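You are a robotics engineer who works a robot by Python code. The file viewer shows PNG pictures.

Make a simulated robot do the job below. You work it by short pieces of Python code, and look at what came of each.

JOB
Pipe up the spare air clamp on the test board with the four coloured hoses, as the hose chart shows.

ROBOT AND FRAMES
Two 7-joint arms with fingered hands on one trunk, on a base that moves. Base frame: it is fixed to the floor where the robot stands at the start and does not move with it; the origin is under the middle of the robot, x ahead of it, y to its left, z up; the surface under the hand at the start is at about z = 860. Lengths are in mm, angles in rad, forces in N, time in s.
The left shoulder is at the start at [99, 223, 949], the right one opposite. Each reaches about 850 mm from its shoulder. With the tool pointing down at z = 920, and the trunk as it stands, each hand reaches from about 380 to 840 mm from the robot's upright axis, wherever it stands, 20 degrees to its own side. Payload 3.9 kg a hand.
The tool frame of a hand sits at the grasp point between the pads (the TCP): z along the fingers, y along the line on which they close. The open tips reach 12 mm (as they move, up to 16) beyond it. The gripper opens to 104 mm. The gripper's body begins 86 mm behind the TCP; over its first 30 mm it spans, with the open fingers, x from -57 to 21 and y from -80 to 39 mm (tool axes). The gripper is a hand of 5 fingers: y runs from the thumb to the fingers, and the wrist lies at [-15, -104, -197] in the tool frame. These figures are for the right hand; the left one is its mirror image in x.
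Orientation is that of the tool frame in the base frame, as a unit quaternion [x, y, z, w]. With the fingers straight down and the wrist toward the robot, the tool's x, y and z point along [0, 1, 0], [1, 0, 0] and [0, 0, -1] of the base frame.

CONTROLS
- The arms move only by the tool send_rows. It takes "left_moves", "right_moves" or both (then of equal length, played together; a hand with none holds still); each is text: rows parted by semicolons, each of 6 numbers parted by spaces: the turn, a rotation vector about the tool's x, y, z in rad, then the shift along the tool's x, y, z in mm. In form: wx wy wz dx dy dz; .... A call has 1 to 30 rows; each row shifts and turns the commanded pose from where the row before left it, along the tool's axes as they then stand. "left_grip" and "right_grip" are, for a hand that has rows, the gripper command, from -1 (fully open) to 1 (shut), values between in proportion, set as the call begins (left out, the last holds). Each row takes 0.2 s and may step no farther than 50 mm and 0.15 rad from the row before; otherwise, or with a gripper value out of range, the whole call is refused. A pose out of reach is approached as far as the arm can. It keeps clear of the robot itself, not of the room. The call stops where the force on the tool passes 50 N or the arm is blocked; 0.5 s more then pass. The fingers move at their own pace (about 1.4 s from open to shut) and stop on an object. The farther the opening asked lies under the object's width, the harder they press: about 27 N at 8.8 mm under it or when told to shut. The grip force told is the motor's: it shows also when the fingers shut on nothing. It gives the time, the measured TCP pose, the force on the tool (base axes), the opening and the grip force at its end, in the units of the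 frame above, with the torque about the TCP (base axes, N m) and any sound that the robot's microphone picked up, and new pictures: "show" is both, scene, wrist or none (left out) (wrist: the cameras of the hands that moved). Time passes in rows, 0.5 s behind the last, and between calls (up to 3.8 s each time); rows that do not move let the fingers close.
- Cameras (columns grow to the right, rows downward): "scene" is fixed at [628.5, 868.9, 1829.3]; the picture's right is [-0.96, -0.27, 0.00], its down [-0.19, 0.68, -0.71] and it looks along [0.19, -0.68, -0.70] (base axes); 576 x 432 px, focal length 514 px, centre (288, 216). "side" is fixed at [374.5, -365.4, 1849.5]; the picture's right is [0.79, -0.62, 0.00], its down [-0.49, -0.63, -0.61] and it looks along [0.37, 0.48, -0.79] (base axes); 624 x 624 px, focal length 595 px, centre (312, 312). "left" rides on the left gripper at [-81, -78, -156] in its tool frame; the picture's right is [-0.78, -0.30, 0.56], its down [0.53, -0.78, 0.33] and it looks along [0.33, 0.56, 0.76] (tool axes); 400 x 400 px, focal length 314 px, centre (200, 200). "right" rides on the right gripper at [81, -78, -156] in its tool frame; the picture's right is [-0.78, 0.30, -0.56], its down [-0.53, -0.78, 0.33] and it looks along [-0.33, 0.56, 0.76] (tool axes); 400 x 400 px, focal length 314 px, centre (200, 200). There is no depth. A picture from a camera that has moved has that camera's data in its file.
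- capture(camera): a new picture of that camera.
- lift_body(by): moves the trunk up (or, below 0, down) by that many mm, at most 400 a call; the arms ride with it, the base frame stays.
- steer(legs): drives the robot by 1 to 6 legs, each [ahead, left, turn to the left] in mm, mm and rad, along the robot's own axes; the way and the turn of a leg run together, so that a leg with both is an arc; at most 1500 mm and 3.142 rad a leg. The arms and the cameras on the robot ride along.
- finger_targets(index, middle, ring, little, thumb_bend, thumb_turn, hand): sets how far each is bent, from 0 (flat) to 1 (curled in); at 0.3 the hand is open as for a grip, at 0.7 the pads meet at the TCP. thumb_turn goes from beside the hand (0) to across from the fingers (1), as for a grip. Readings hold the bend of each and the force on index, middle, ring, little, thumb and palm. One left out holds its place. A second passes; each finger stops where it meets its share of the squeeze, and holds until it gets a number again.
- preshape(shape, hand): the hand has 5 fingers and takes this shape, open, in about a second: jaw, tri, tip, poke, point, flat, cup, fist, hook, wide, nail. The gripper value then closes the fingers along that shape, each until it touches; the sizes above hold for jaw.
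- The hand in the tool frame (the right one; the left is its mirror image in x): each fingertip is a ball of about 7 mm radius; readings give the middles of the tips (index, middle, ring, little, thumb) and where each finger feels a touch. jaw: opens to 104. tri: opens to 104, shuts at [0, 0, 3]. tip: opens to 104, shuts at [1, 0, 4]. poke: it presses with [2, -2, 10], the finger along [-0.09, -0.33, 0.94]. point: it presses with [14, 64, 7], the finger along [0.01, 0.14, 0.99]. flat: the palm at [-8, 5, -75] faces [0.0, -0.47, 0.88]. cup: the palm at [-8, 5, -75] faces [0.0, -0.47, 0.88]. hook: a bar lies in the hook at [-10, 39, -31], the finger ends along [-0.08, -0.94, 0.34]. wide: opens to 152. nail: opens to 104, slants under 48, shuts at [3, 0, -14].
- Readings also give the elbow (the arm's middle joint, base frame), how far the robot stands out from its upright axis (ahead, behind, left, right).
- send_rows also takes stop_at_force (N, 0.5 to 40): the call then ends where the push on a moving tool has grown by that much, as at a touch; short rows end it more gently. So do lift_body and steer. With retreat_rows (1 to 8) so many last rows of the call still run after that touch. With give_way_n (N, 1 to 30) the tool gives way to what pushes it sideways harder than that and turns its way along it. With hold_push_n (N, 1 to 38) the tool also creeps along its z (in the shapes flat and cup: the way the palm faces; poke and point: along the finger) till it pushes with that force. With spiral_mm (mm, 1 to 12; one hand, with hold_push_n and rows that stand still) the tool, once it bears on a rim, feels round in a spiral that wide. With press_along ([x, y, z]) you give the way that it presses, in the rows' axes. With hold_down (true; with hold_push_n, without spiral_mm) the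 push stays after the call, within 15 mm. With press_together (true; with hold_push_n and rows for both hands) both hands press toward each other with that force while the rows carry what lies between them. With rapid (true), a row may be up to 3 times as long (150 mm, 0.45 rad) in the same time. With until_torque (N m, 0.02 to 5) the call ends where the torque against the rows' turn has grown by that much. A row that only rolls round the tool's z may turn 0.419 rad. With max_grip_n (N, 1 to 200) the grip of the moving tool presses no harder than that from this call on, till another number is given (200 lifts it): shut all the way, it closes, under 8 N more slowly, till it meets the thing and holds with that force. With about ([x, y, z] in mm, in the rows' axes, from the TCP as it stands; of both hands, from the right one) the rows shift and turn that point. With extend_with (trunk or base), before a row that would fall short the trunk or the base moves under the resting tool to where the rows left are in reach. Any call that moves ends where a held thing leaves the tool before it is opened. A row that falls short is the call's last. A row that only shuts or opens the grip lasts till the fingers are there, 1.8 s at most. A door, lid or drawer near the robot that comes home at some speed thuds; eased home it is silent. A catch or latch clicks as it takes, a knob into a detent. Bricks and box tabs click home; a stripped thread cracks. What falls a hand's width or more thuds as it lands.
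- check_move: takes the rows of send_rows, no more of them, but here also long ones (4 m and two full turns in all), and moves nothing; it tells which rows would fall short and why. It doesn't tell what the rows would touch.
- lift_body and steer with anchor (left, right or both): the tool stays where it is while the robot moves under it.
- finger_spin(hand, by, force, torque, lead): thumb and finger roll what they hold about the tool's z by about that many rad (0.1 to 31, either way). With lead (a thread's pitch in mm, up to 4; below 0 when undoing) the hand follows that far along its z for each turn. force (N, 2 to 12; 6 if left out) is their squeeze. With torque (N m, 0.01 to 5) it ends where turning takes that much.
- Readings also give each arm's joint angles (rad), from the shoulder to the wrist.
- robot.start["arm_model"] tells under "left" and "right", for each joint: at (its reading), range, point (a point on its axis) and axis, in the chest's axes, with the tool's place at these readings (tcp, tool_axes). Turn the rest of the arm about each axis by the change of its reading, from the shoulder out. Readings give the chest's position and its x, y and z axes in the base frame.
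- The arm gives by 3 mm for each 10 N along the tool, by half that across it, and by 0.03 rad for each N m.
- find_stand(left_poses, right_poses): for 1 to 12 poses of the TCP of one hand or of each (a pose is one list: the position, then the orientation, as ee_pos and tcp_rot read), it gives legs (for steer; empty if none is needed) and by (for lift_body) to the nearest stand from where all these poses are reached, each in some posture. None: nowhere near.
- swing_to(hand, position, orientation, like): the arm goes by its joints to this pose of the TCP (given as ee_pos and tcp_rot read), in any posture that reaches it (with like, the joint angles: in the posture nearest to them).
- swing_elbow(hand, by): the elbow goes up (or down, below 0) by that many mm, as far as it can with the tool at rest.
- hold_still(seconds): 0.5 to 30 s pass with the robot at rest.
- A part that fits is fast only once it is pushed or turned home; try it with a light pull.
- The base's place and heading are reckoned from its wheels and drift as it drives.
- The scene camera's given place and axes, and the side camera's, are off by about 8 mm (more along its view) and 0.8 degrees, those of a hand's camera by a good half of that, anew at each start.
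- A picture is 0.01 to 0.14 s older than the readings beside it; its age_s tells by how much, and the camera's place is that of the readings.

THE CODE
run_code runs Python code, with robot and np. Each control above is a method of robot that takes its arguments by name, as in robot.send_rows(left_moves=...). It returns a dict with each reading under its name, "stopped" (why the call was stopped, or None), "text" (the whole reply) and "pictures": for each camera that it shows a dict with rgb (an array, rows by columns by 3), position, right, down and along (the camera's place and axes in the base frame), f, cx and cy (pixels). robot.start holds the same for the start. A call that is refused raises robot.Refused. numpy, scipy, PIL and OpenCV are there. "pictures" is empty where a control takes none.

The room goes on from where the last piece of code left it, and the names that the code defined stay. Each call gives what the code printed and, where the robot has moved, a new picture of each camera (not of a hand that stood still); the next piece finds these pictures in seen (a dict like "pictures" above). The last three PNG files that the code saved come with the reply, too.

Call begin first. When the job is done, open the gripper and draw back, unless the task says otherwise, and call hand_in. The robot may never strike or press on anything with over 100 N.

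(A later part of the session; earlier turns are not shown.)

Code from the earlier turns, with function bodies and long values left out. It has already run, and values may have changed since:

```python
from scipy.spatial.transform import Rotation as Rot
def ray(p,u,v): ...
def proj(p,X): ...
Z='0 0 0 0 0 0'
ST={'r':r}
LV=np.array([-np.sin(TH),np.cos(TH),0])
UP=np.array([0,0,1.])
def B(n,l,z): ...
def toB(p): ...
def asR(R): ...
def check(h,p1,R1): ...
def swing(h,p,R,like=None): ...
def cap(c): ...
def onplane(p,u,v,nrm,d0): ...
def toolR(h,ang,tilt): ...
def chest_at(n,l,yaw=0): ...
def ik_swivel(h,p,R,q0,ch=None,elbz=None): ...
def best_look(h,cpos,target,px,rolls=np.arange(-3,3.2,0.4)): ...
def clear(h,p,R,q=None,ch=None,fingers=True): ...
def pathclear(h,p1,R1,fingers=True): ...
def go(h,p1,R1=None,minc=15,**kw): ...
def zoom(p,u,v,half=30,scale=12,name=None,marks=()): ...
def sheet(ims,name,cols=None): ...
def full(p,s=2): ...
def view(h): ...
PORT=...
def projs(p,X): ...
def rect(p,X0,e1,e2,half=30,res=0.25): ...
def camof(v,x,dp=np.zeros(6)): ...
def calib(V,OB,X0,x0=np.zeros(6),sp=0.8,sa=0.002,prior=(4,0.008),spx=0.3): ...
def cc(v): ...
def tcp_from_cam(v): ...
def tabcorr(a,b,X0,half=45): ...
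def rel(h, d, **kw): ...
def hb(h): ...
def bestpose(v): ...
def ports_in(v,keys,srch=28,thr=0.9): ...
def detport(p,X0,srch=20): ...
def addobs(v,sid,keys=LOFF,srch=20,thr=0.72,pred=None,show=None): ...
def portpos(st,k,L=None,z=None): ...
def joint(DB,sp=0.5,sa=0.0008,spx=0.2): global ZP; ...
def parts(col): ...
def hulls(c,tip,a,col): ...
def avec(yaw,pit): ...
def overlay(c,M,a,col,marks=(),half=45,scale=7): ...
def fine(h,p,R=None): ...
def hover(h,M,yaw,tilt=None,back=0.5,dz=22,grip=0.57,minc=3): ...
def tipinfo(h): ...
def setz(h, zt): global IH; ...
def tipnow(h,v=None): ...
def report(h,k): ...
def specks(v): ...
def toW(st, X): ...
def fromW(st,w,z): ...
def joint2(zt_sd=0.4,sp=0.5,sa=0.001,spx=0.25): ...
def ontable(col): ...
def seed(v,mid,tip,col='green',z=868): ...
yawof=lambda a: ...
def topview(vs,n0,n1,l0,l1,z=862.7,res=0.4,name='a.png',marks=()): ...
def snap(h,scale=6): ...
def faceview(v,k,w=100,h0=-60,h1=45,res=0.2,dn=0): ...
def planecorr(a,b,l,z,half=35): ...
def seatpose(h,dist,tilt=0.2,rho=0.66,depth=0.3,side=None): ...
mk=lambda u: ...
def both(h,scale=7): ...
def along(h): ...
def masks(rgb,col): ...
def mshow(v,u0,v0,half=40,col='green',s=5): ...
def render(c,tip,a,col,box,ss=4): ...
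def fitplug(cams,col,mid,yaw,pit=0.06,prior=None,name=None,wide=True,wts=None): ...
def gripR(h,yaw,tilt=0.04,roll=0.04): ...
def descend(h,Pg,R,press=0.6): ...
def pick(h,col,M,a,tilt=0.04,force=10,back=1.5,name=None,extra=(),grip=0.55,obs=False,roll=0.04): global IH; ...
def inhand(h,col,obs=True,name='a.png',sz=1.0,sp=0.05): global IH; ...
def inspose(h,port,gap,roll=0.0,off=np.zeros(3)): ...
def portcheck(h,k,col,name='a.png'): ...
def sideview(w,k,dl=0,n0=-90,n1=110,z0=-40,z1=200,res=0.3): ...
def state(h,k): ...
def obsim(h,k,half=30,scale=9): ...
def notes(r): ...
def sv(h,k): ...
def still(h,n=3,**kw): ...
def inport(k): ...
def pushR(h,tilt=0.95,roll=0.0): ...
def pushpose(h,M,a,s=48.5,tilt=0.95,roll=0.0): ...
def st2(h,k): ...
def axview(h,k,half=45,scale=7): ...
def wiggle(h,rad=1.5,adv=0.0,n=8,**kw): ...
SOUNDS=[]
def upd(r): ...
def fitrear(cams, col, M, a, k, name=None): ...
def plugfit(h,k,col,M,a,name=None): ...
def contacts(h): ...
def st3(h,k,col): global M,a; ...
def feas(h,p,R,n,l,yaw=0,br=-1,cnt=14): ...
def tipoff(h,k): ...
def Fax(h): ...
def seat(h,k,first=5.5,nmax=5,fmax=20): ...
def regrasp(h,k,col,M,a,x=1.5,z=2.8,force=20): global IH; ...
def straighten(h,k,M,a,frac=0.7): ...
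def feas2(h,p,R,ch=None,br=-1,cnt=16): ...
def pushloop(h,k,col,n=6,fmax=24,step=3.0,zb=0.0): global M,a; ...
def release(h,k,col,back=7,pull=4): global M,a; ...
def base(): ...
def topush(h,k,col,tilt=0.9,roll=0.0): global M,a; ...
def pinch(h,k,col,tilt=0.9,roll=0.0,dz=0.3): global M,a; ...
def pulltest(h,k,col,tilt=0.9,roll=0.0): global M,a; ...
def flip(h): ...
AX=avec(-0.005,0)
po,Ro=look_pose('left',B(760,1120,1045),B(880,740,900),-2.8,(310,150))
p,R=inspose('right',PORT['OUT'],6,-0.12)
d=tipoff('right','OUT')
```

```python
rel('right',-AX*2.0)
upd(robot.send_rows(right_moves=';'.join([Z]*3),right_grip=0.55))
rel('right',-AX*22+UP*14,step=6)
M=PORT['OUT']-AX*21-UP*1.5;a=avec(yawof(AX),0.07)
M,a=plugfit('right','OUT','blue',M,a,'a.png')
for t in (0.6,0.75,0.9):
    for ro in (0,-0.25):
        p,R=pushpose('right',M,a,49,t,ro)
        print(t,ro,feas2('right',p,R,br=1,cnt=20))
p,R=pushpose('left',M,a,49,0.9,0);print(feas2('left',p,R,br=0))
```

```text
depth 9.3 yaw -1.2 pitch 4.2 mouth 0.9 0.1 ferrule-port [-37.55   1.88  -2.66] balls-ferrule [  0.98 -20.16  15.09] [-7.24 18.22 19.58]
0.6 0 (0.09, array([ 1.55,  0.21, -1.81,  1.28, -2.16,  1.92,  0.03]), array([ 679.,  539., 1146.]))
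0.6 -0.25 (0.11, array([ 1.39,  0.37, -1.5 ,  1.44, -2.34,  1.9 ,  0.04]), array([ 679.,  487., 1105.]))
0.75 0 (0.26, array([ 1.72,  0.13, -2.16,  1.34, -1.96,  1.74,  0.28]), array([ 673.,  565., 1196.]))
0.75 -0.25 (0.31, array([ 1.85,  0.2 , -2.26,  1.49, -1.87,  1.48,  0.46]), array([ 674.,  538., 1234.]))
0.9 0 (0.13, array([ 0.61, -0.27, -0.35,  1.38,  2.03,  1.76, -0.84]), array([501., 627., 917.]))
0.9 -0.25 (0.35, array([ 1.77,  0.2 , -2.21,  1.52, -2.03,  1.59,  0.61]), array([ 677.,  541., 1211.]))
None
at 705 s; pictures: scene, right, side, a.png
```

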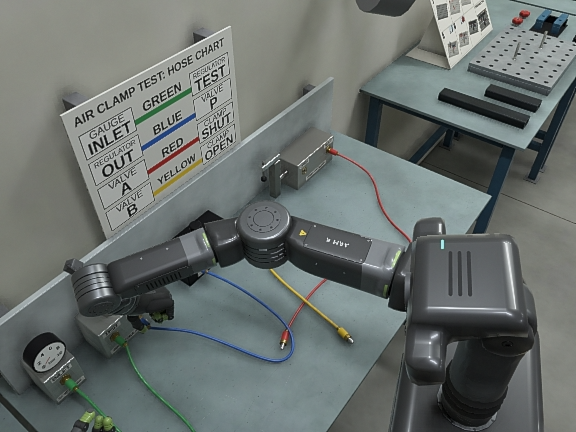

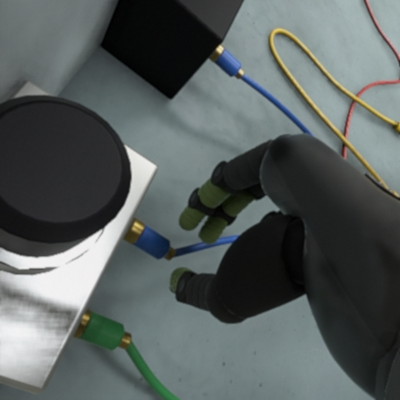

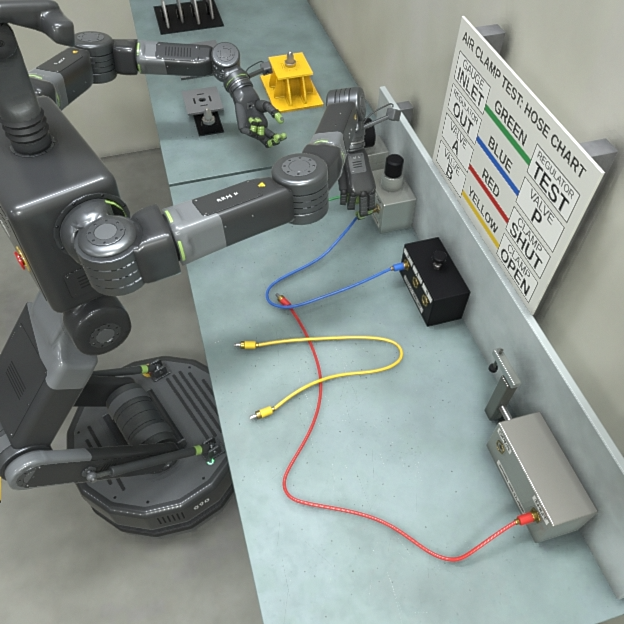

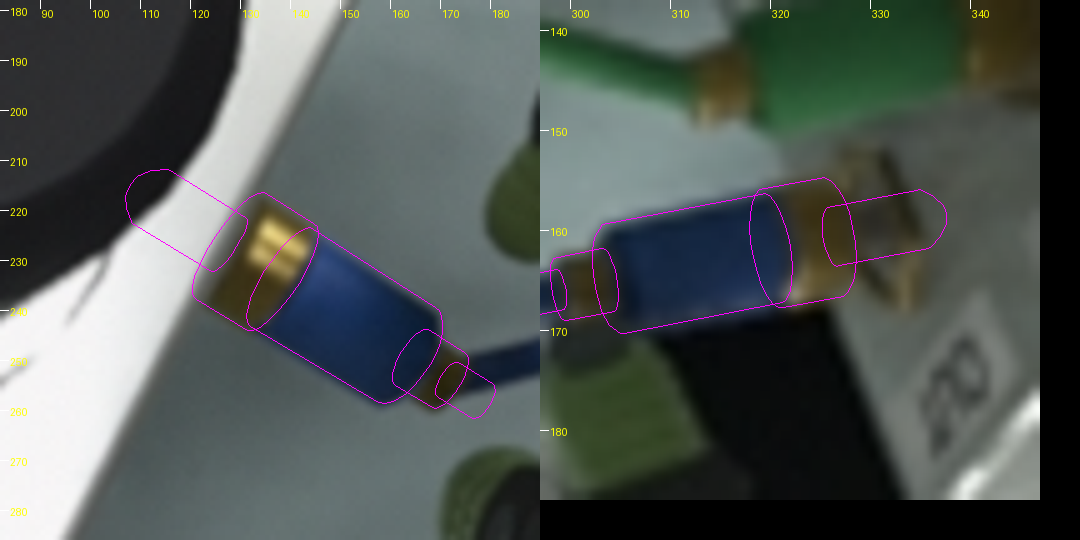

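```python
PORT['OUT']=PORT['OUT']+LV*0.5
rel('right',-AX*30+UP*45,step=25)
R=gripR('right',np.radians(45),0.4,0)
go('right',B(770,640,1030),R); go('right',B(700,560,1080),R)
flip('right')
upd(robot.preshape(shape='tip',hand='right'))
upd(robot.send_rows(right_moves=';'.join([Z]*2),right_grip=0.55))
TI,RO=0.82,-0.15
p,R=pushpose('right',M,a,49,TI,RO)
print(check('right',p+UP*55-AX*40,R)[:100])
go('right',p+UP*55-AX*40,R,minc=3)
print(check('right',p+AX*10,R)[:100])
go('right',p+UP*14-AX*6,R,minc=0)
M,a=plugfit('right','OUT','blue',M,a,'a.png');print(ST['r']['right_joint angles']);hb('right')
```

```text
[ 2.29  1.04 -1.93  2.5   1.29 -1.78  2.62] [ 2.29  1.04 -1.92  2.5  -1.85  1.78 -0.53]
[2.452, 1.002, -2.077, 2.498, -1.803, 1.705, -0.513]
every row is in reach
right fingertips at the last pose, as now bent (base frame): [[1031.0, 342.0, 
every row is in reach
right fingertips at the last pose, as now bent (base frame): [[1077.0, 324.0, 
depth 8.6 yaw 1.2 pitch 3.6 mouth 0.5 0.6 ferrule-port [-38.36  -0.12  -1.76] balls-ferrule [ -6.29 -19.09   8.98] [-7.5  20.2  15.39]
[1.768, 0.209, -2.122, 1.506, -2.007, 1.714, 0.454]
right B [859.67 719.48 927.8 ] F [0.28 0.11 0.2 ] w 23.3 gf 0.0 ff [0.1, 0.0, 0.0, 0.1, 0.0, 0.0] []
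at 722 s; pictures: scene, right, side, a.png
```

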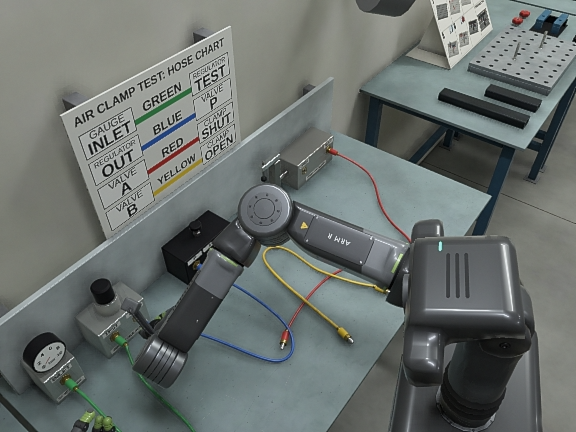

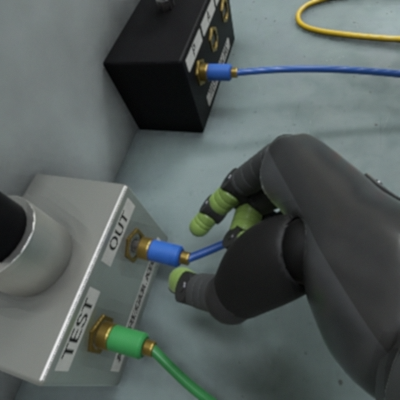

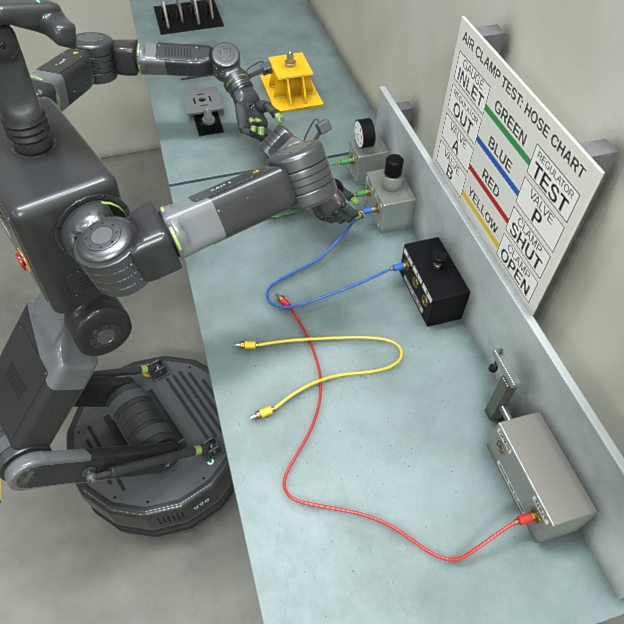

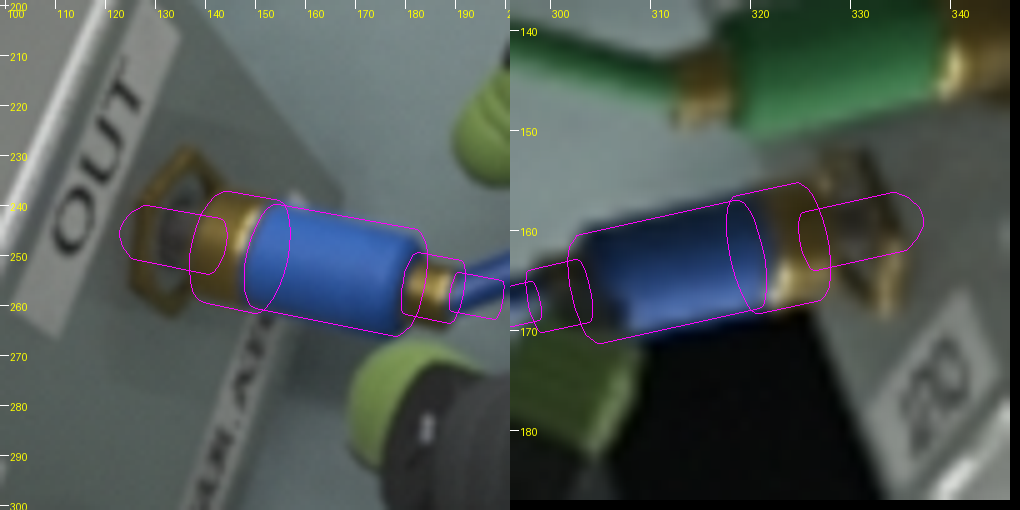

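```python
pinch('right','OUT','blue',TI,RO,dz=0.0)
M,a=plugfit('right','OUT','blue',M,a,'a.png')
```

```text
depth 7.7 yaw 1.1 pitch 0.8 mouth 1.4 0.8 ferrule-port [-39.32   0.88   0.24] balls-ferrule [ -0.42 -22.41  -5.33] [-1.56 16.87  1.15]
right B [865.46 717.38 916.1 ] F [-0.45  0.04  0.  ] w 23.3 gf 0.0 ff [0.0, 0.0, 0.1, 0.1, 0.1, 0.0] []
F [-1.13 -0.26  1.34] ff [0.  0.1] gf 7.1 contacts None None
depth 8.9 yaw 0.7 pitch 11.1 mouth -0.3 0.4 ferrule-port [-37.39  -0.54  -6.94] balls-ferrule [-1.62 -4.79  8.9 ] [-5.89  2.27  7.13]
depth 8.4 yaw 1.1 pitch 10.1 mouth 0.2 0.1 ferrule-port [-38.04  -0.35  -6.62] balls-ferrule [-0.8  -5.05  8.75] [-5.06  2.02  6.97]
at 727 s; pictures: scene, right, side, a.png
```

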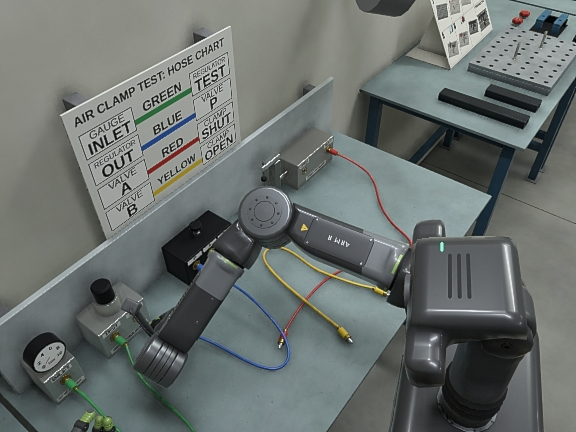

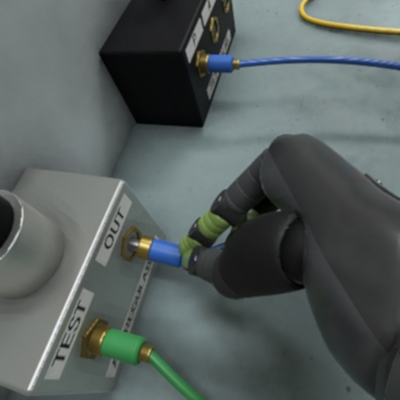

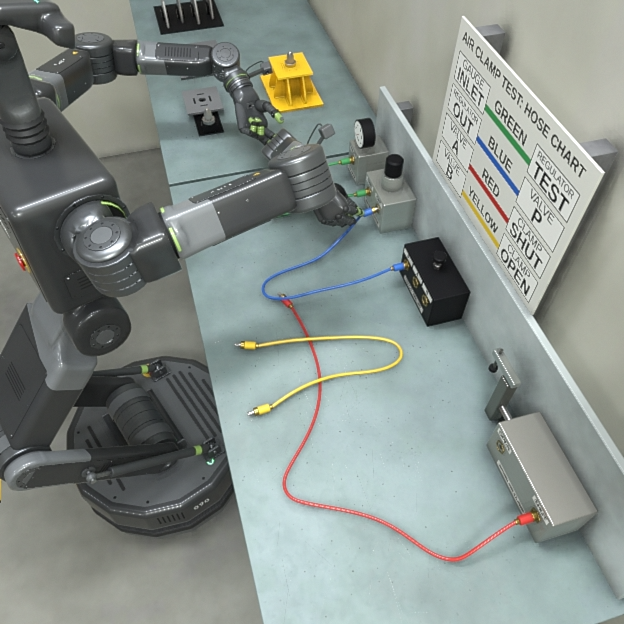

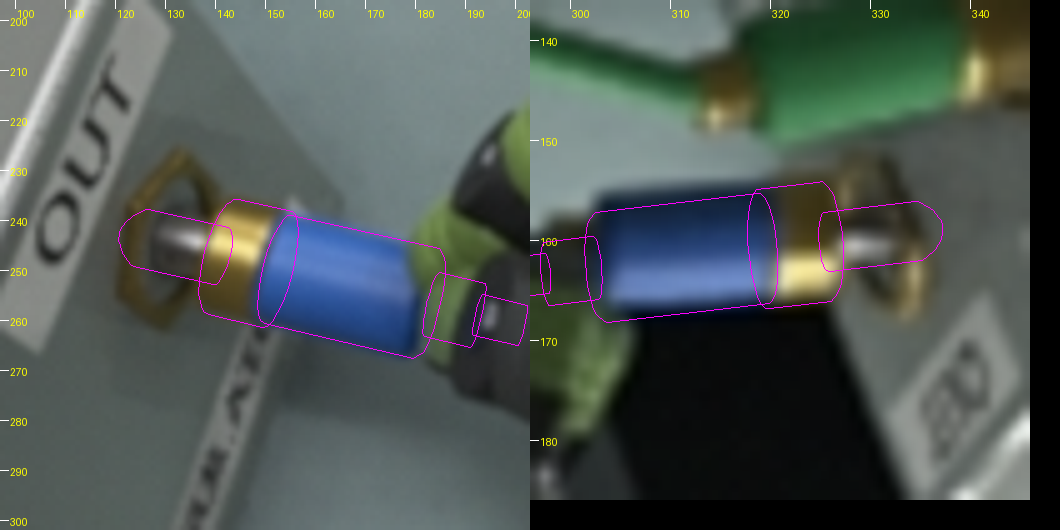

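```python
upd(robot.send_rows(right_moves=';'.join([Z]*4),right_grip=0.58))
M,a=plugfit('right','OUT','blue',M,a,'a.png');hb('right')
print(np.array(ST['r']['right_fingertips']))
```

```text
depth 5.0 yaw 3.7 pitch 3.1 mouth 1.3 0.4 ferrule-port [-41.89  -1.2   -1.86] balls-ferrule [  1.68 -19.31  -3.25] [ 0.88 17.65  3.81]
right B [865.05 716.25 914.7 ] F [-0.72  0.18  0.85] w 22.4 gf 0.1 ff [0.0, 0.0, 0.1, 0.0, 0.1, 0.1] []
[[  0.1  18.3   4.3]
 [ -8.9  -3.  -47.3]
 [-24.7  -7.6 -54.6]
 [-37.   -7.9 -61.1]
 [  0.4 -19.3   2.6]]
at 731 s; pictures: scene, right, side, a.png
```

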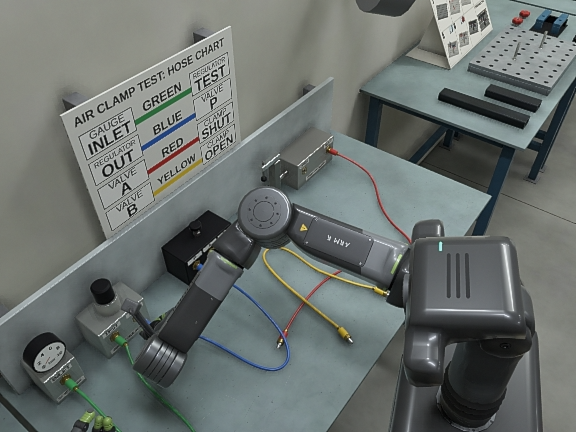

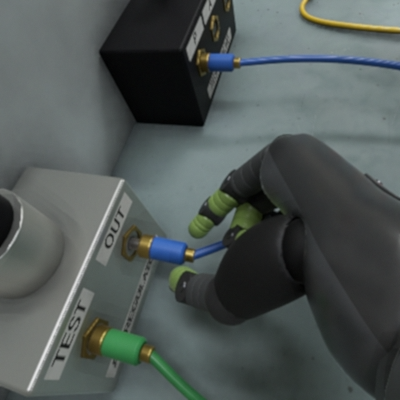

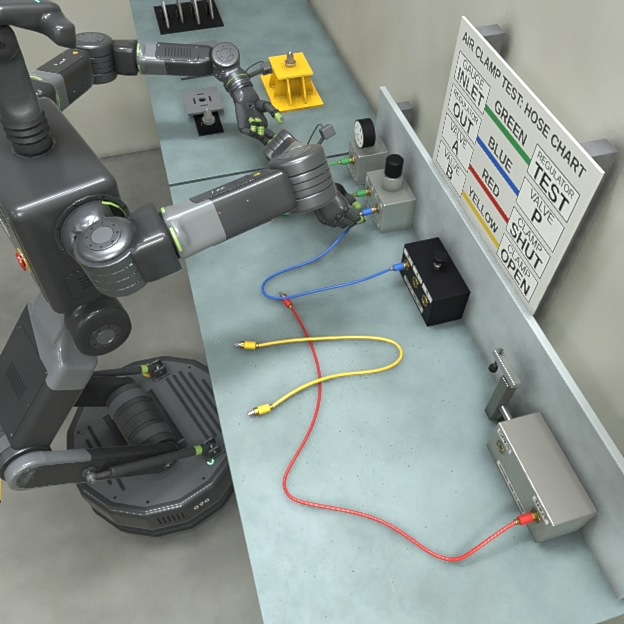

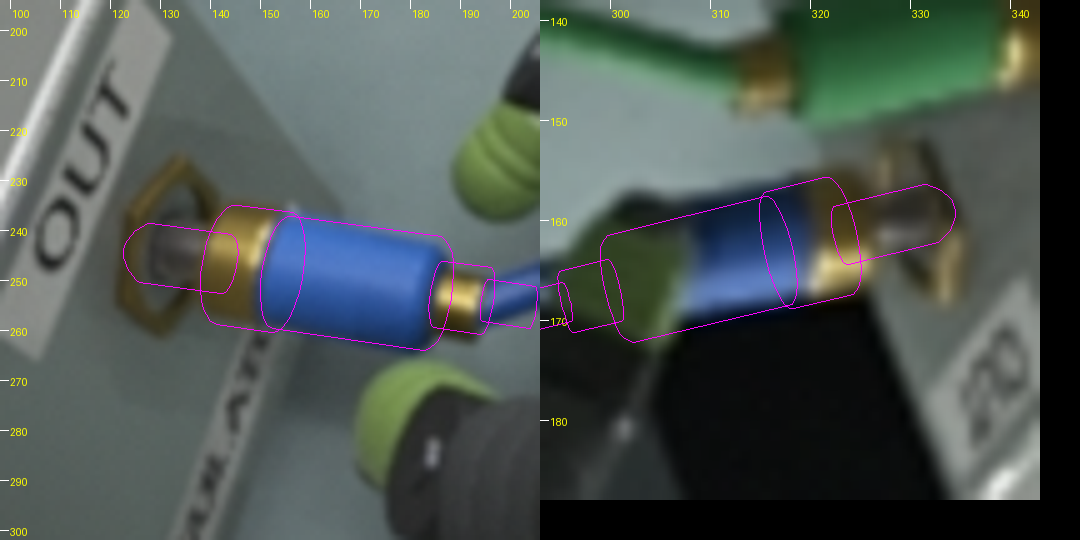

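```python
rel('right',-UP*3.0-AX*2.5+LV*0.5)
upd(robot.send_rows(right_moves=';'.join([Z]*8),right_grip=1.0,max_grip_n=8))
M=PORT['OUT']+avec(0,0.09)*(7.5-30);a=avec(0,0.09)
st3('right','OUT','blue');hb('right')
M,a=plugfit('right','OUT','blue',M,a,'a.png')
```

```text
F [-0.78  0.1   0.48] ff [6.5 7.5] gf 8.0 contacts [-1.02  5.21  0.39] [ 1.11 -4.3  -1.04]
depth 6.2 yaw 1.3 pitch 5.7 mouth -0.1 0.5 ferrule-port [-40.6   -0.83  -3.53] balls-ferrule [-0.31 -9.25 -3.27] [-2.26  8.71 -0.24]
right B [862.21 717.7  912.2 ] F [-0.78  0.1   0.48] w 0.0 gf 8.0 ff [6.5, 0.2, 0.0, 0.1, 7.5, 0.0] []
depth 6.0 yaw 1.1 pitch 5.6 mouth -0.2 0.5 ferrule-port [-40.8   -0.75  -3.52] balls-ferrule [-0.11 -9.34 -3.27] [-2.07  8.62 -0.24]
at 734 s; pictures: scene, right, side, a.png
```

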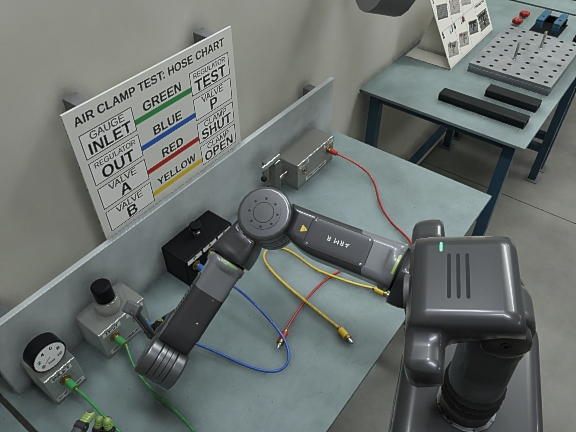

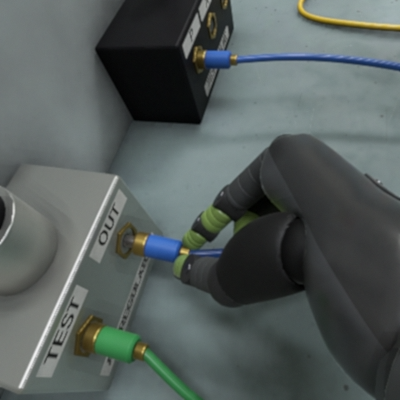

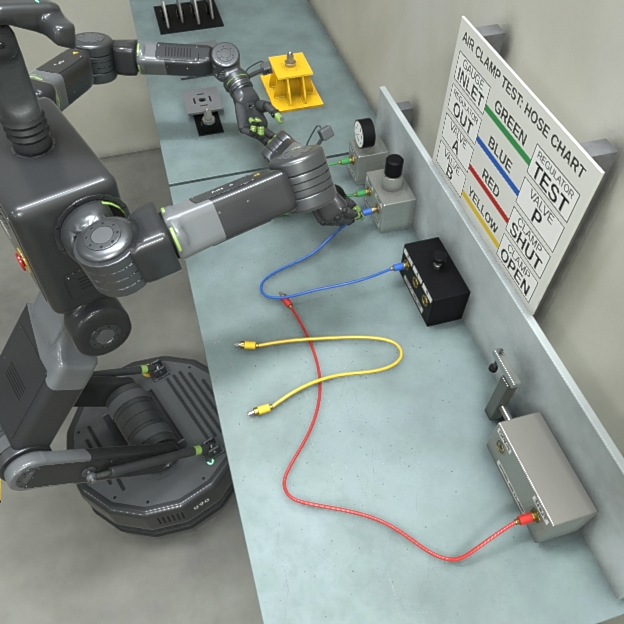

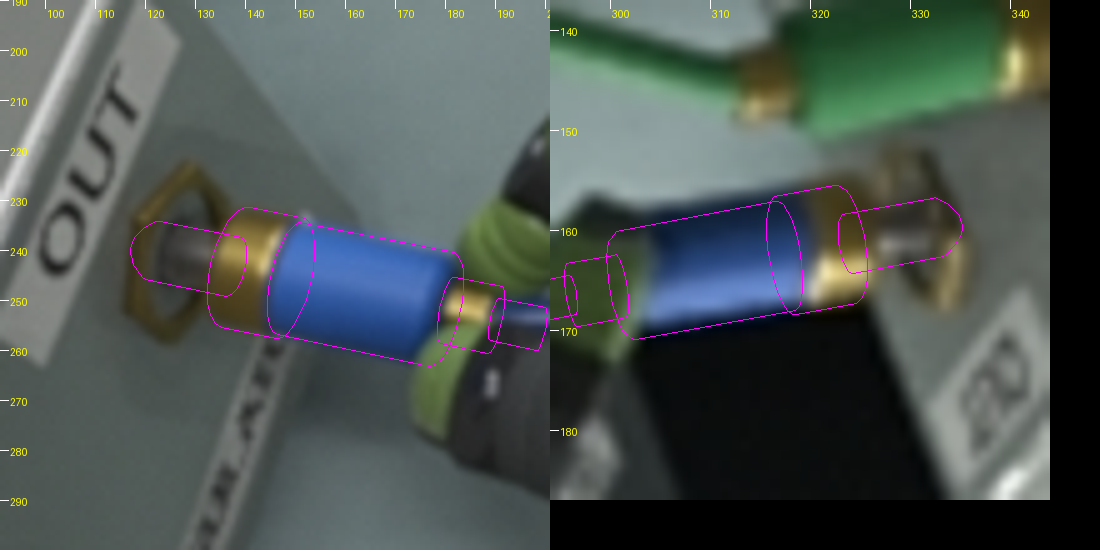

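```python
rel('right',UP*3.3+AX*2.0+LV*0.5,step=1.5,max_grip_n=27); st3('right','OUT','blue')
ok=pushloop('right','OUT','blue',n=8,fmax=24,zb=0.3);print(ok)
M,a=plugfit('right','OUT','blue',M,a,'b.png')
```

```text
F [-2.49 -0.78  0.4 ] ff [13.4  9.6] gf 7.5 contacts [-1.18  4.36 -2.1 ] [ 2.22 -3.36 -2.66]
depth 6.2 yaw 0.5 pitch 5.5 mouth 0.2 0.5 ferrule-port [-40.59   0.04  -3.36] balls-ferrule [ 0.93 -9.48  0.47] [-3.63  6.33  1.75]
F [-3.06 -0.69  1.8 ] ff [0. 0.] gf 5.3 contacts None None
depth 7.1 yaw -2.2 pitch 9.0 mouth 0.2 0.3 ferrule-port [-39.35   1.88  -5.87] balls-ferrule [ 0.81 -5.44  6.54] [-1.8   3.16  6.63]
F [-4.49 -0.08  1.3 ] ff [0. 0.] gf 5.4 contacts None None
depth 8.0 yaw -0.3 pitch 11.8 mouth -0.1 0.4 ferrule-port [-38.2    0.32  -7.6 ] balls-ferrule [ 0.05 -2.86 10.84] [-2.29  5.16  8.06]
F [-1.8  -0.61  2.8 ] ff [0.  0.1] gf 4.9 contacts None None
depth 6.8 yaw 0.3 pitch 13.3 mouth 0.3 0.6 ferrule-port [-39.1    0.32  -8.63] balls-ferrule [ 6.38 -3.21 14.13] [ 3.17  4.5  10.21]
F [-1.49  0.48  2.1 ] ff [0. 0.] gf 5.2 contacts None None
depth 8.5 yaw 2.6 pitch 12.6 mouth -0.3 0.2 ferrule-port [-37.58  -1.87  -8.19] balls-ferrule [ 8.87  0.58 14.78] [ 6.52  6.67 11.42]
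F [-2.01 -1.45  3.3 ] ff [0. 0.] gf 4.8 contacts None None
depth 6.9 yaw 2.2 pitch 17.4 mouth 0.0 0.1 ferrule-port [-38.21  -1.21 -11.93] balls-ferrule [10.45 -2.34 17.77] [ 8.16  5.79 16.22]
F [-2.6  -2.66  3.5 ] ff [0.  0.1] gf 5.6 contacts None None
depth 6.0 yaw 1.4 pitch 15.5 mouth 0.3 0.9 ferrule-port [-39.45  -0.48 -10.1 ] balls-ferrule [15.68 -2.2  17.21] [13.35  6.28 15.49]
F [-2.64 -2.02  3.7 ] ff [0. 0.] gf 5.4 contacts None None
depth 7.2 yaw 3.8 pitch 14.2 mouth -0.2 0.3 ferrule-port [-38.55  -2.59  -9.45] balls-ferrule [17.8  -1.   17.48] [15.46  7.47 15.77]
F [-3.06 -2.84  3.2 ] ff [0. 0.] gf 5.1 contacts None None
depth 6.0 yaw 3.9 pitch 15.4 mouth 0.3 0.2 ferrule-port [-39.47  -2.22 -10.66] balls-ferrule [21.79 -0.16 19.8 ] [17.88  8.61 18.79]
False
depth 5.4 yaw 2.6 pitch 15.0 mouth 0.4 0.4 ferrule-port [-40.16  -1.17 -10.35] balls-ferrule [22.47 -1.22 19.49] [18.57  7.56 18.47]
at 742 s; pictures: scene, right, side, b.png
```

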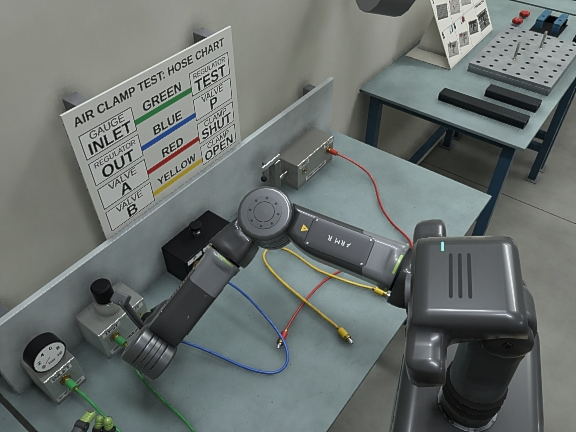

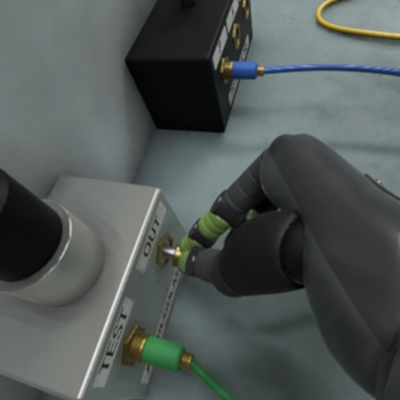

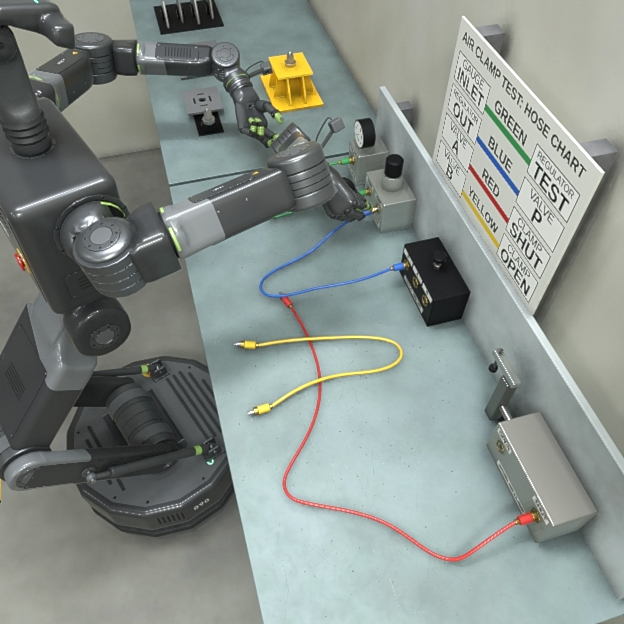

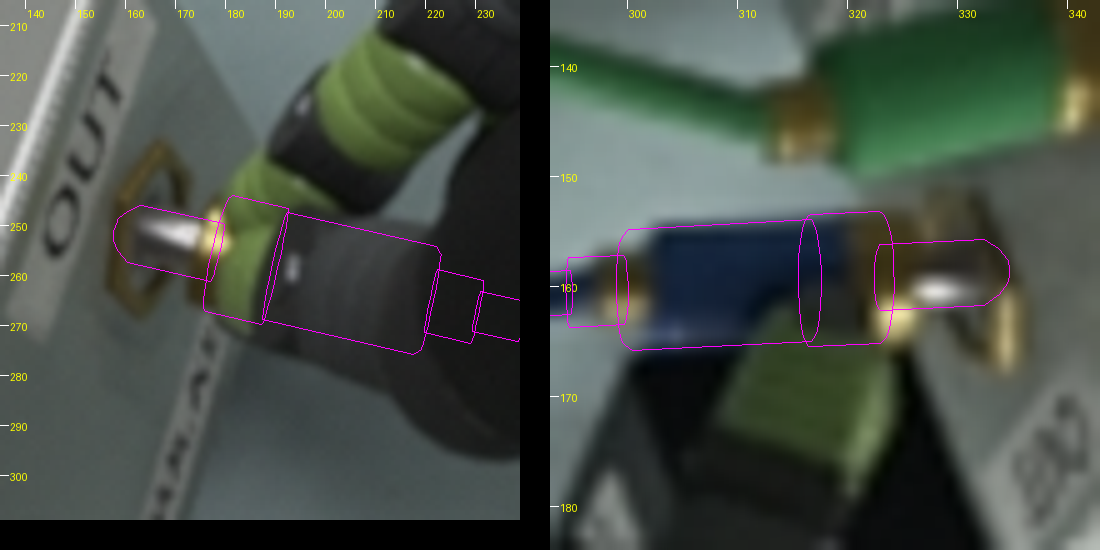

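```python
rel('right',UP*12,step=3)
upd(robot.send_rows(right_moves=';'.join([Z]*3),right_grip=0.56))
rel('right',-AX*34,step=8); still('right',2)
a=avec(0,0.12);M=PORT['OUT']+a*(7.5-30)
M,a=plugfit('right','OUT','blue',M,a,'a.png');hb('right')
```

```text
depth 5.4 yaw -1.9 pitch 3.2 mouth 0.7 0.5 ferrule-port [-41.51   2.34  -1.81] balls-ferrule [-10.85 -17.34  17.7 ] [-11.81  19.49  23.02]
right B [852.01 721.91 936.3 ] F [ 0.11 -0.14  0.22] w 23.1 gf 0.0 ff [0.0, 0.0, 0.0, 0.1, 0.0, 0.0] []
at 746 s; pictures: scene, right, side, a.png
```

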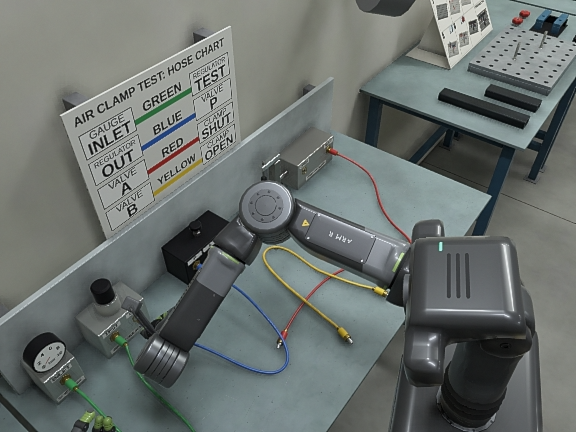

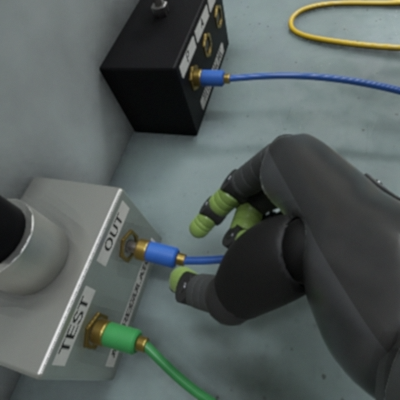

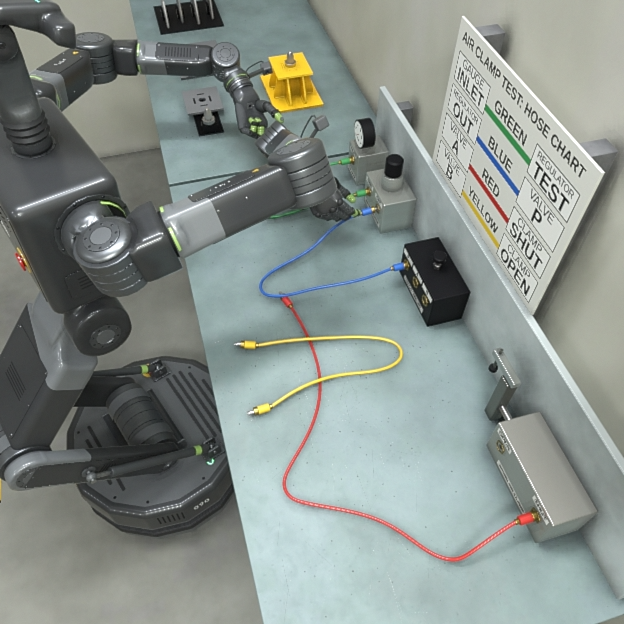

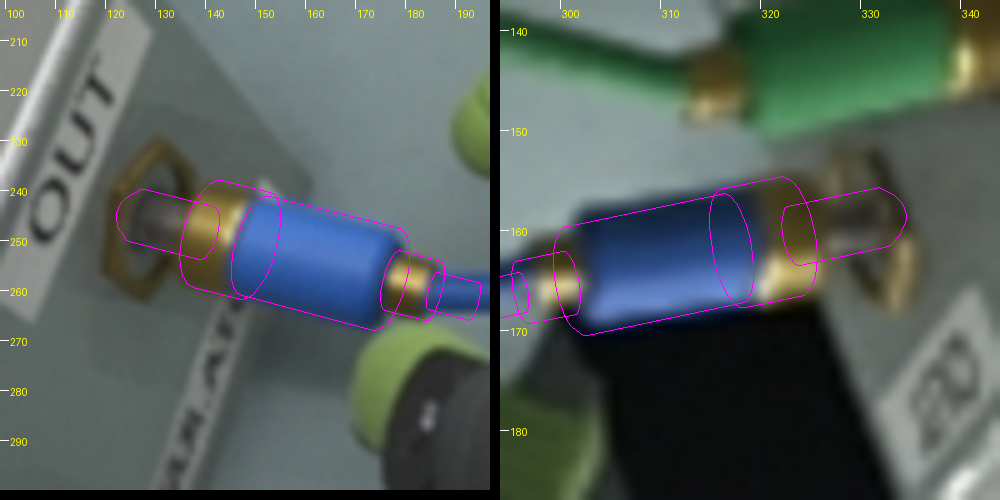

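```python
OBSFIX={}
cc0=cc if 'cc0' not in globals() else cc0
def cc(v):
    c=dict(cc0(v));fx=OBSFIX.get(v['h'])
    if fx is not None:
        X,uv=fx;d0=ray(c,*uv)[1];d0=d0/np.linalg.norm(d0);d1=X-c['position'];d1=d1/np.linalg.norm(d1)
        Q=Rot.from_rotvec(np.cross(d0,d1))
        for k in ('right','down','along'):c[k]=Q.apply(c[k])
    return c
print(proj(cc(view('left')),PORT['OUT']-AX))
OBSFIX['left']=(PORT['OUT']-AX*1.0,(330.75,159.9))
print(proj(cc(view('left')),PORT['OUT']-AX))
M,a=plugfit('right','OUT','blue',M,a)
def pushloop(h,k,col,n=6,fmax=24,step=3.0,zb=0.0):
    global M,a
    n0=len(SOUNDS);e=np.cross(UP,AX)
    for i in range(n):
        d=M-a*17-PORT[k]
        c=-e*np.clip(d@e,-2,2)*0.6-UP*np.clip(d[2]-zb,-1.6,1.6)*0.5
        rel(h,c+AX*(step if i else 1.5),step=2.0); st3(h,k,col)
        if len(SOUNDS)>n0 or Fax(h)>fmax: break
        if min(np.array(ST['r'][h+'_finger forces'])[[0,4]])<3: print('pinch lost');break
    return len(SOUNDS)>n0
TI,RO=0.88,-0.12
p,R=pushpose('right',M,a,49,TI,RO)
fine('right',p+UP*9-AX*3,R)
M,a=plugfit('right','OUT','blue',M,a,'b.png')
p,R=pushpose('right',M,a,49,TI,RO)
fine('right',p-UP*0.8); fine('right',p-UP*0.8)
M2,a2=plugfit('right','OUT','blue',M,a,'a.png');hb('right');print(toB(p),ST['r']['right_joint angles'])
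```

```text
[328.94 159.3 ]
[330.73 159.91]
depth 5.4 yaw -1.2 pitch 4.5 mouth 0.8 0.1 ferrule-port [-41.46   1.95  -3.08] balls-ferrule [-10.91 -16.95  18.97] [-11.86  19.87  24.3 ]
depth 4.7 yaw -0.5 pitch 5.6 mouth 0.4 0.3 ferrule-port [-42.09   0.98  -3.81] balls-ferrule [ -3.47 -17.76   7.24] [-4.43 19.21 11.42]
depth 4.4 yaw -0.7 pitch 4.3 mouth 0.3 0.4 ferrule-port [-42.5    1.09  -2.82] balls-ferrule [ -1.58 -19.18  -4.21] [-2.47 17.78  0.02]
right B [860.71 719.03 912.2 ] F [-0.46 -0.19 -0.2 ] w 23.1 gf 0.1 ff [0.1, 0.0, 0.0, 0.1, 0.1, 0.0] []
[861.85 719.39 912.64] [1.726, 0.178, -2.155, 1.48, -2.054, 1.728, 0.503]
at 748 s; pictures: scene, right, side, b.png, a.png
```

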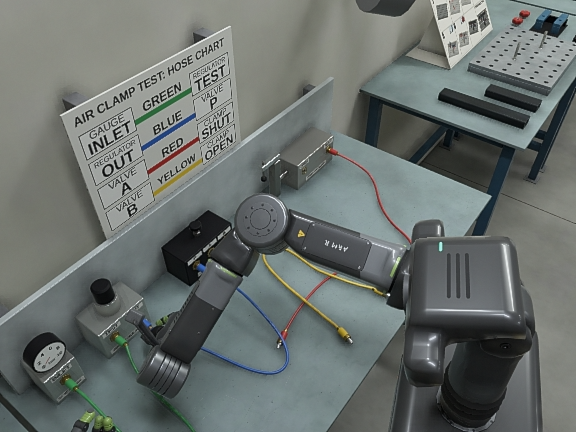

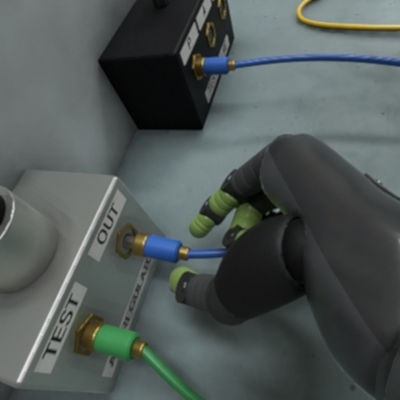

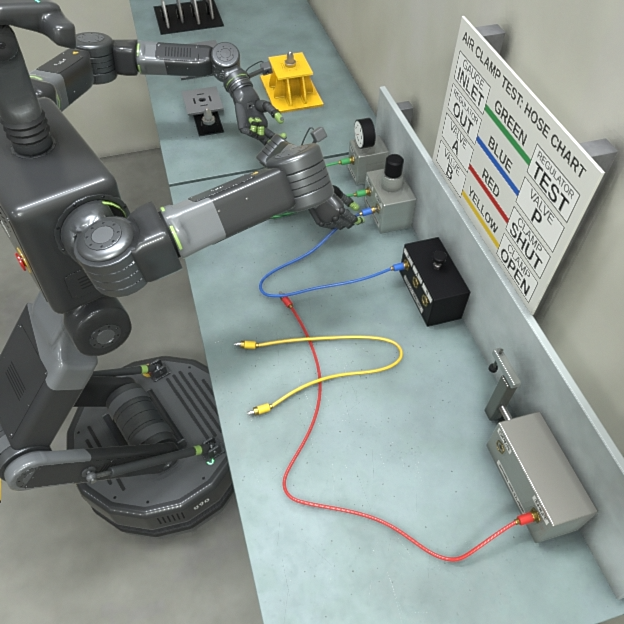

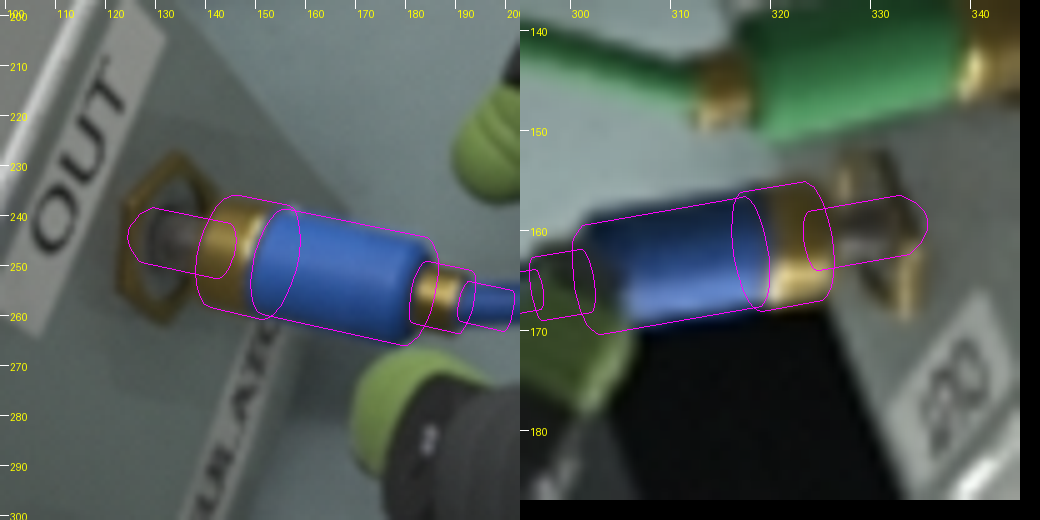

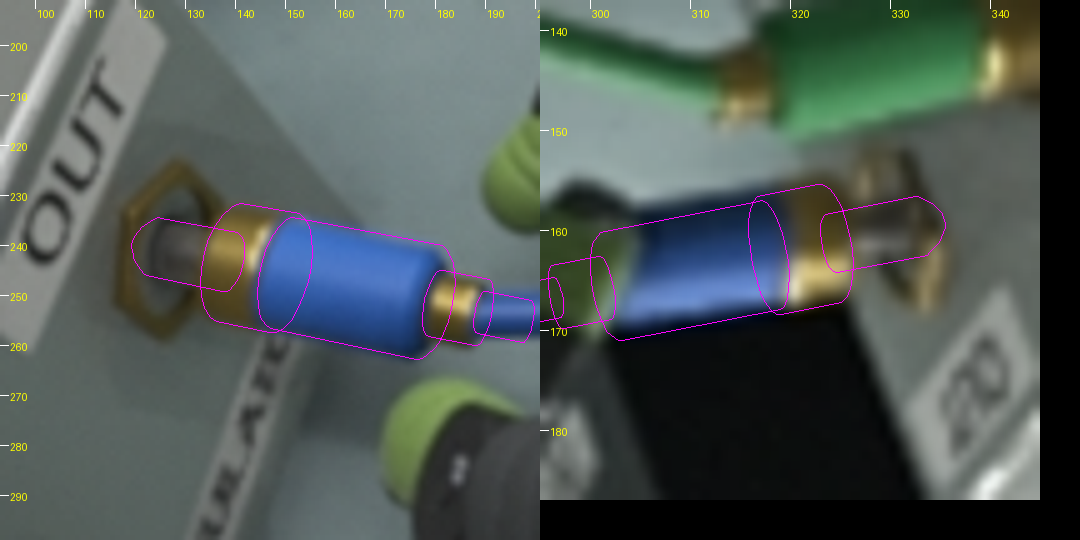

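```python
rel('right',AX*0.6)
upd(robot.send_rows(right_moves=';'.join([Z]*8),right_grip=1.0,max_grip_n=27))
st3('right','OUT','blue')
rel('right',AX*2.5+UP*1.0,step=1.5); st3('right','OUT','blue')
M,a=plugfit('right','OUT','blue',M,a,'a.png')
```

```text
F [-0.81 -0.81  0.52] ff [4.9 4.5] gf 5.0 contacts [ 1.16  3.84 -1.95] [ 1.78 -4.84 -2.61]
depth 5.2 yaw -4.3 pitch 7.8 mouth 0.3 0.8 ferrule-port [-41.27   3.65  -4.88] balls-ferrule [-0.85 -9.05  0.22] [-1.93  7.67  1.17]
F [-3.38 -0.71  1.  ] ff [5.  3.9] gf 5.1 contacts [ 0.4   3.3  -0.72] [ 1.96 -5.38 -4.03]
depth 5.6 yaw -3.3 pitch 7.9 mouth -0.4 -0.0 ferrule-port [-40.88   2.22  -5.74] balls-ferrule [ 0.   -7.6   0.62] [-2.8   8.04  3.  ]
depth 5.1 yaw -2.7 pitch 13.2 mouth -0.6 0.3 ferrule-port [-40.75   1.53  -9.29] balls-ferrule [ 0.08 -7.47  4.49] [-2.72  8.18  6.86]
at 759 s; pictures: scene, right, side, a.png
```

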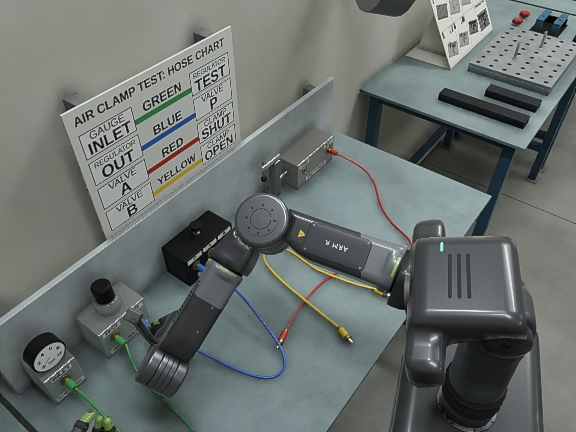

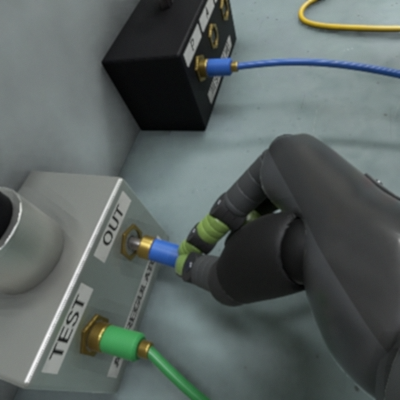

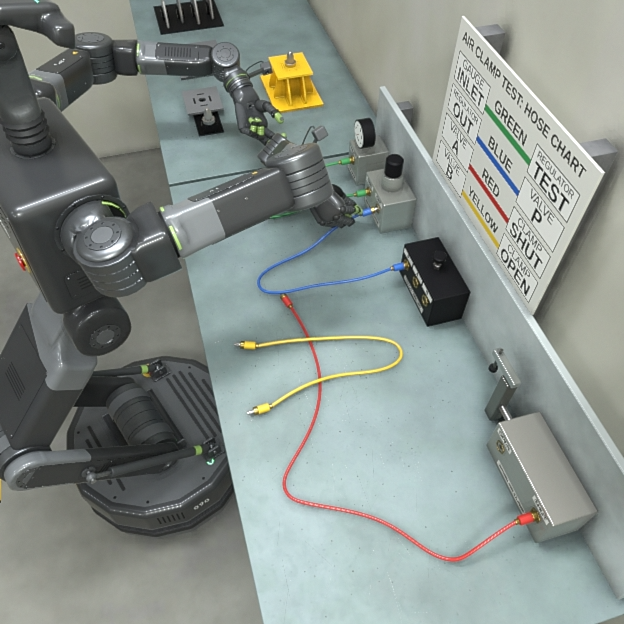

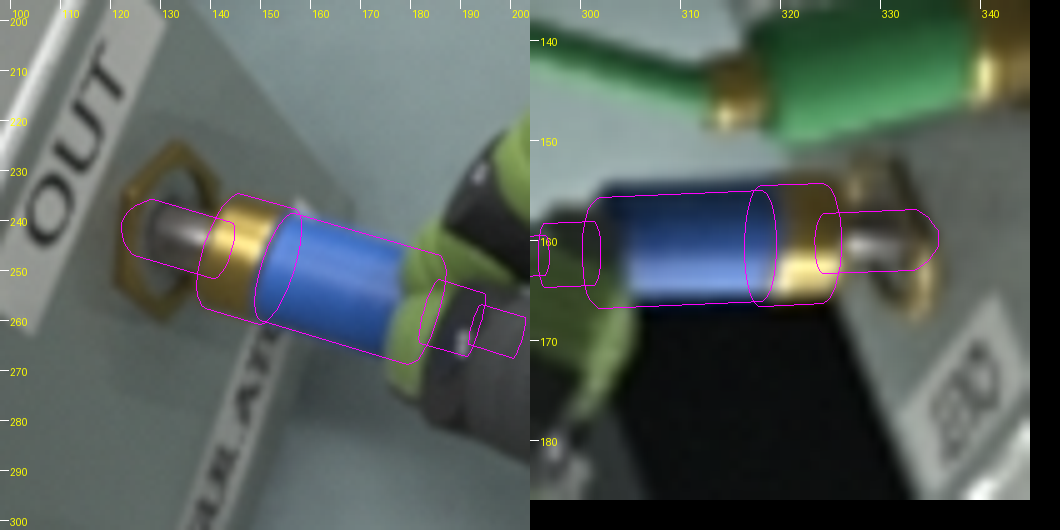

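```python
upd(robot.send_rows(right_moves=';'.join([Z]*4),right_grip=0.58))
a=avec(0,0.09);M=PORT['OUT']+a*(5.2-30)
M,a=plugfit('right','OUT','blue',M,a,'b.png')
p,R=pushpose('right',M,a,48.5,TI,RO)
fine('right',p-UP*3.8); fine('right',p-UP*3.8)
M,a=plugfit('right','OUT','blue',M,a);hb('right')
upd(robot.send_rows(right_moves=';'.join([Z]*8),right_grip=1.0,max_grip_n=8))
st3('right','OUT','blue')
for i in range(2): still('right',1); print(contacts('right'))
M,a=plugfit('right','OUT','blue',M,a,'a.png')
```

```text
depth 5.0 yaw -2.7 pitch 3.9 mouth 1.1 -0.1 ferrule-port [-41.81   3.3   -2.94] balls-ferrule [  2.16 -20.71  -2.96] [ 1.15 16.39  1.82]
depth 4.4 yaw -0.6 pitch 4.7 mouth 0.0 0.1 ferrule-port [-42.45   0.66  -3.46] balls-ferrule [  1.32 -16.92  -7.43] [ 0.38 20.17 -2.62]
right B [862.67 721.65 909.4 ] F [-0.02 -0.22 -0.1 ] w 21.3 gf 0.1 ff [0.0, 0.0, 0.0, 0.0, 0.0, 0.1] []
F [-0.32 -0.67  0.08] ff [7.6 6.3] gf 7.8 contacts [ 0.84  4.79 -0.49] [ 0.81 -5.28 -1.35]
depth 3.7 yaw -1.4 pitch 6.9 mouth 0.6 0.3 ferrule-port [-42.93   1.89  -4.88] balls-ferrule [ 1.13 -9.6  -3.63] [ 0.15  9.96 -2.05]
[array([ 0.49,  5.4 , -0.52]), array([ 0.89, -4.97, -0.59])]
[array([ 0.85,  4.81, -0.63]), array([ 0.27, -5.24, -1.68])]
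depth 3.7 yaw -1.7 pitch 6.8 mouth 0.4 0.2 ferrule-port [-42.96   1.91  -4.91] balls-ferrule [ 1.15 -9.62 -3.61] [ 0.18  9.94 -2.03]
at 768 s; pictures: scene, right, side, b.png, a.png
```

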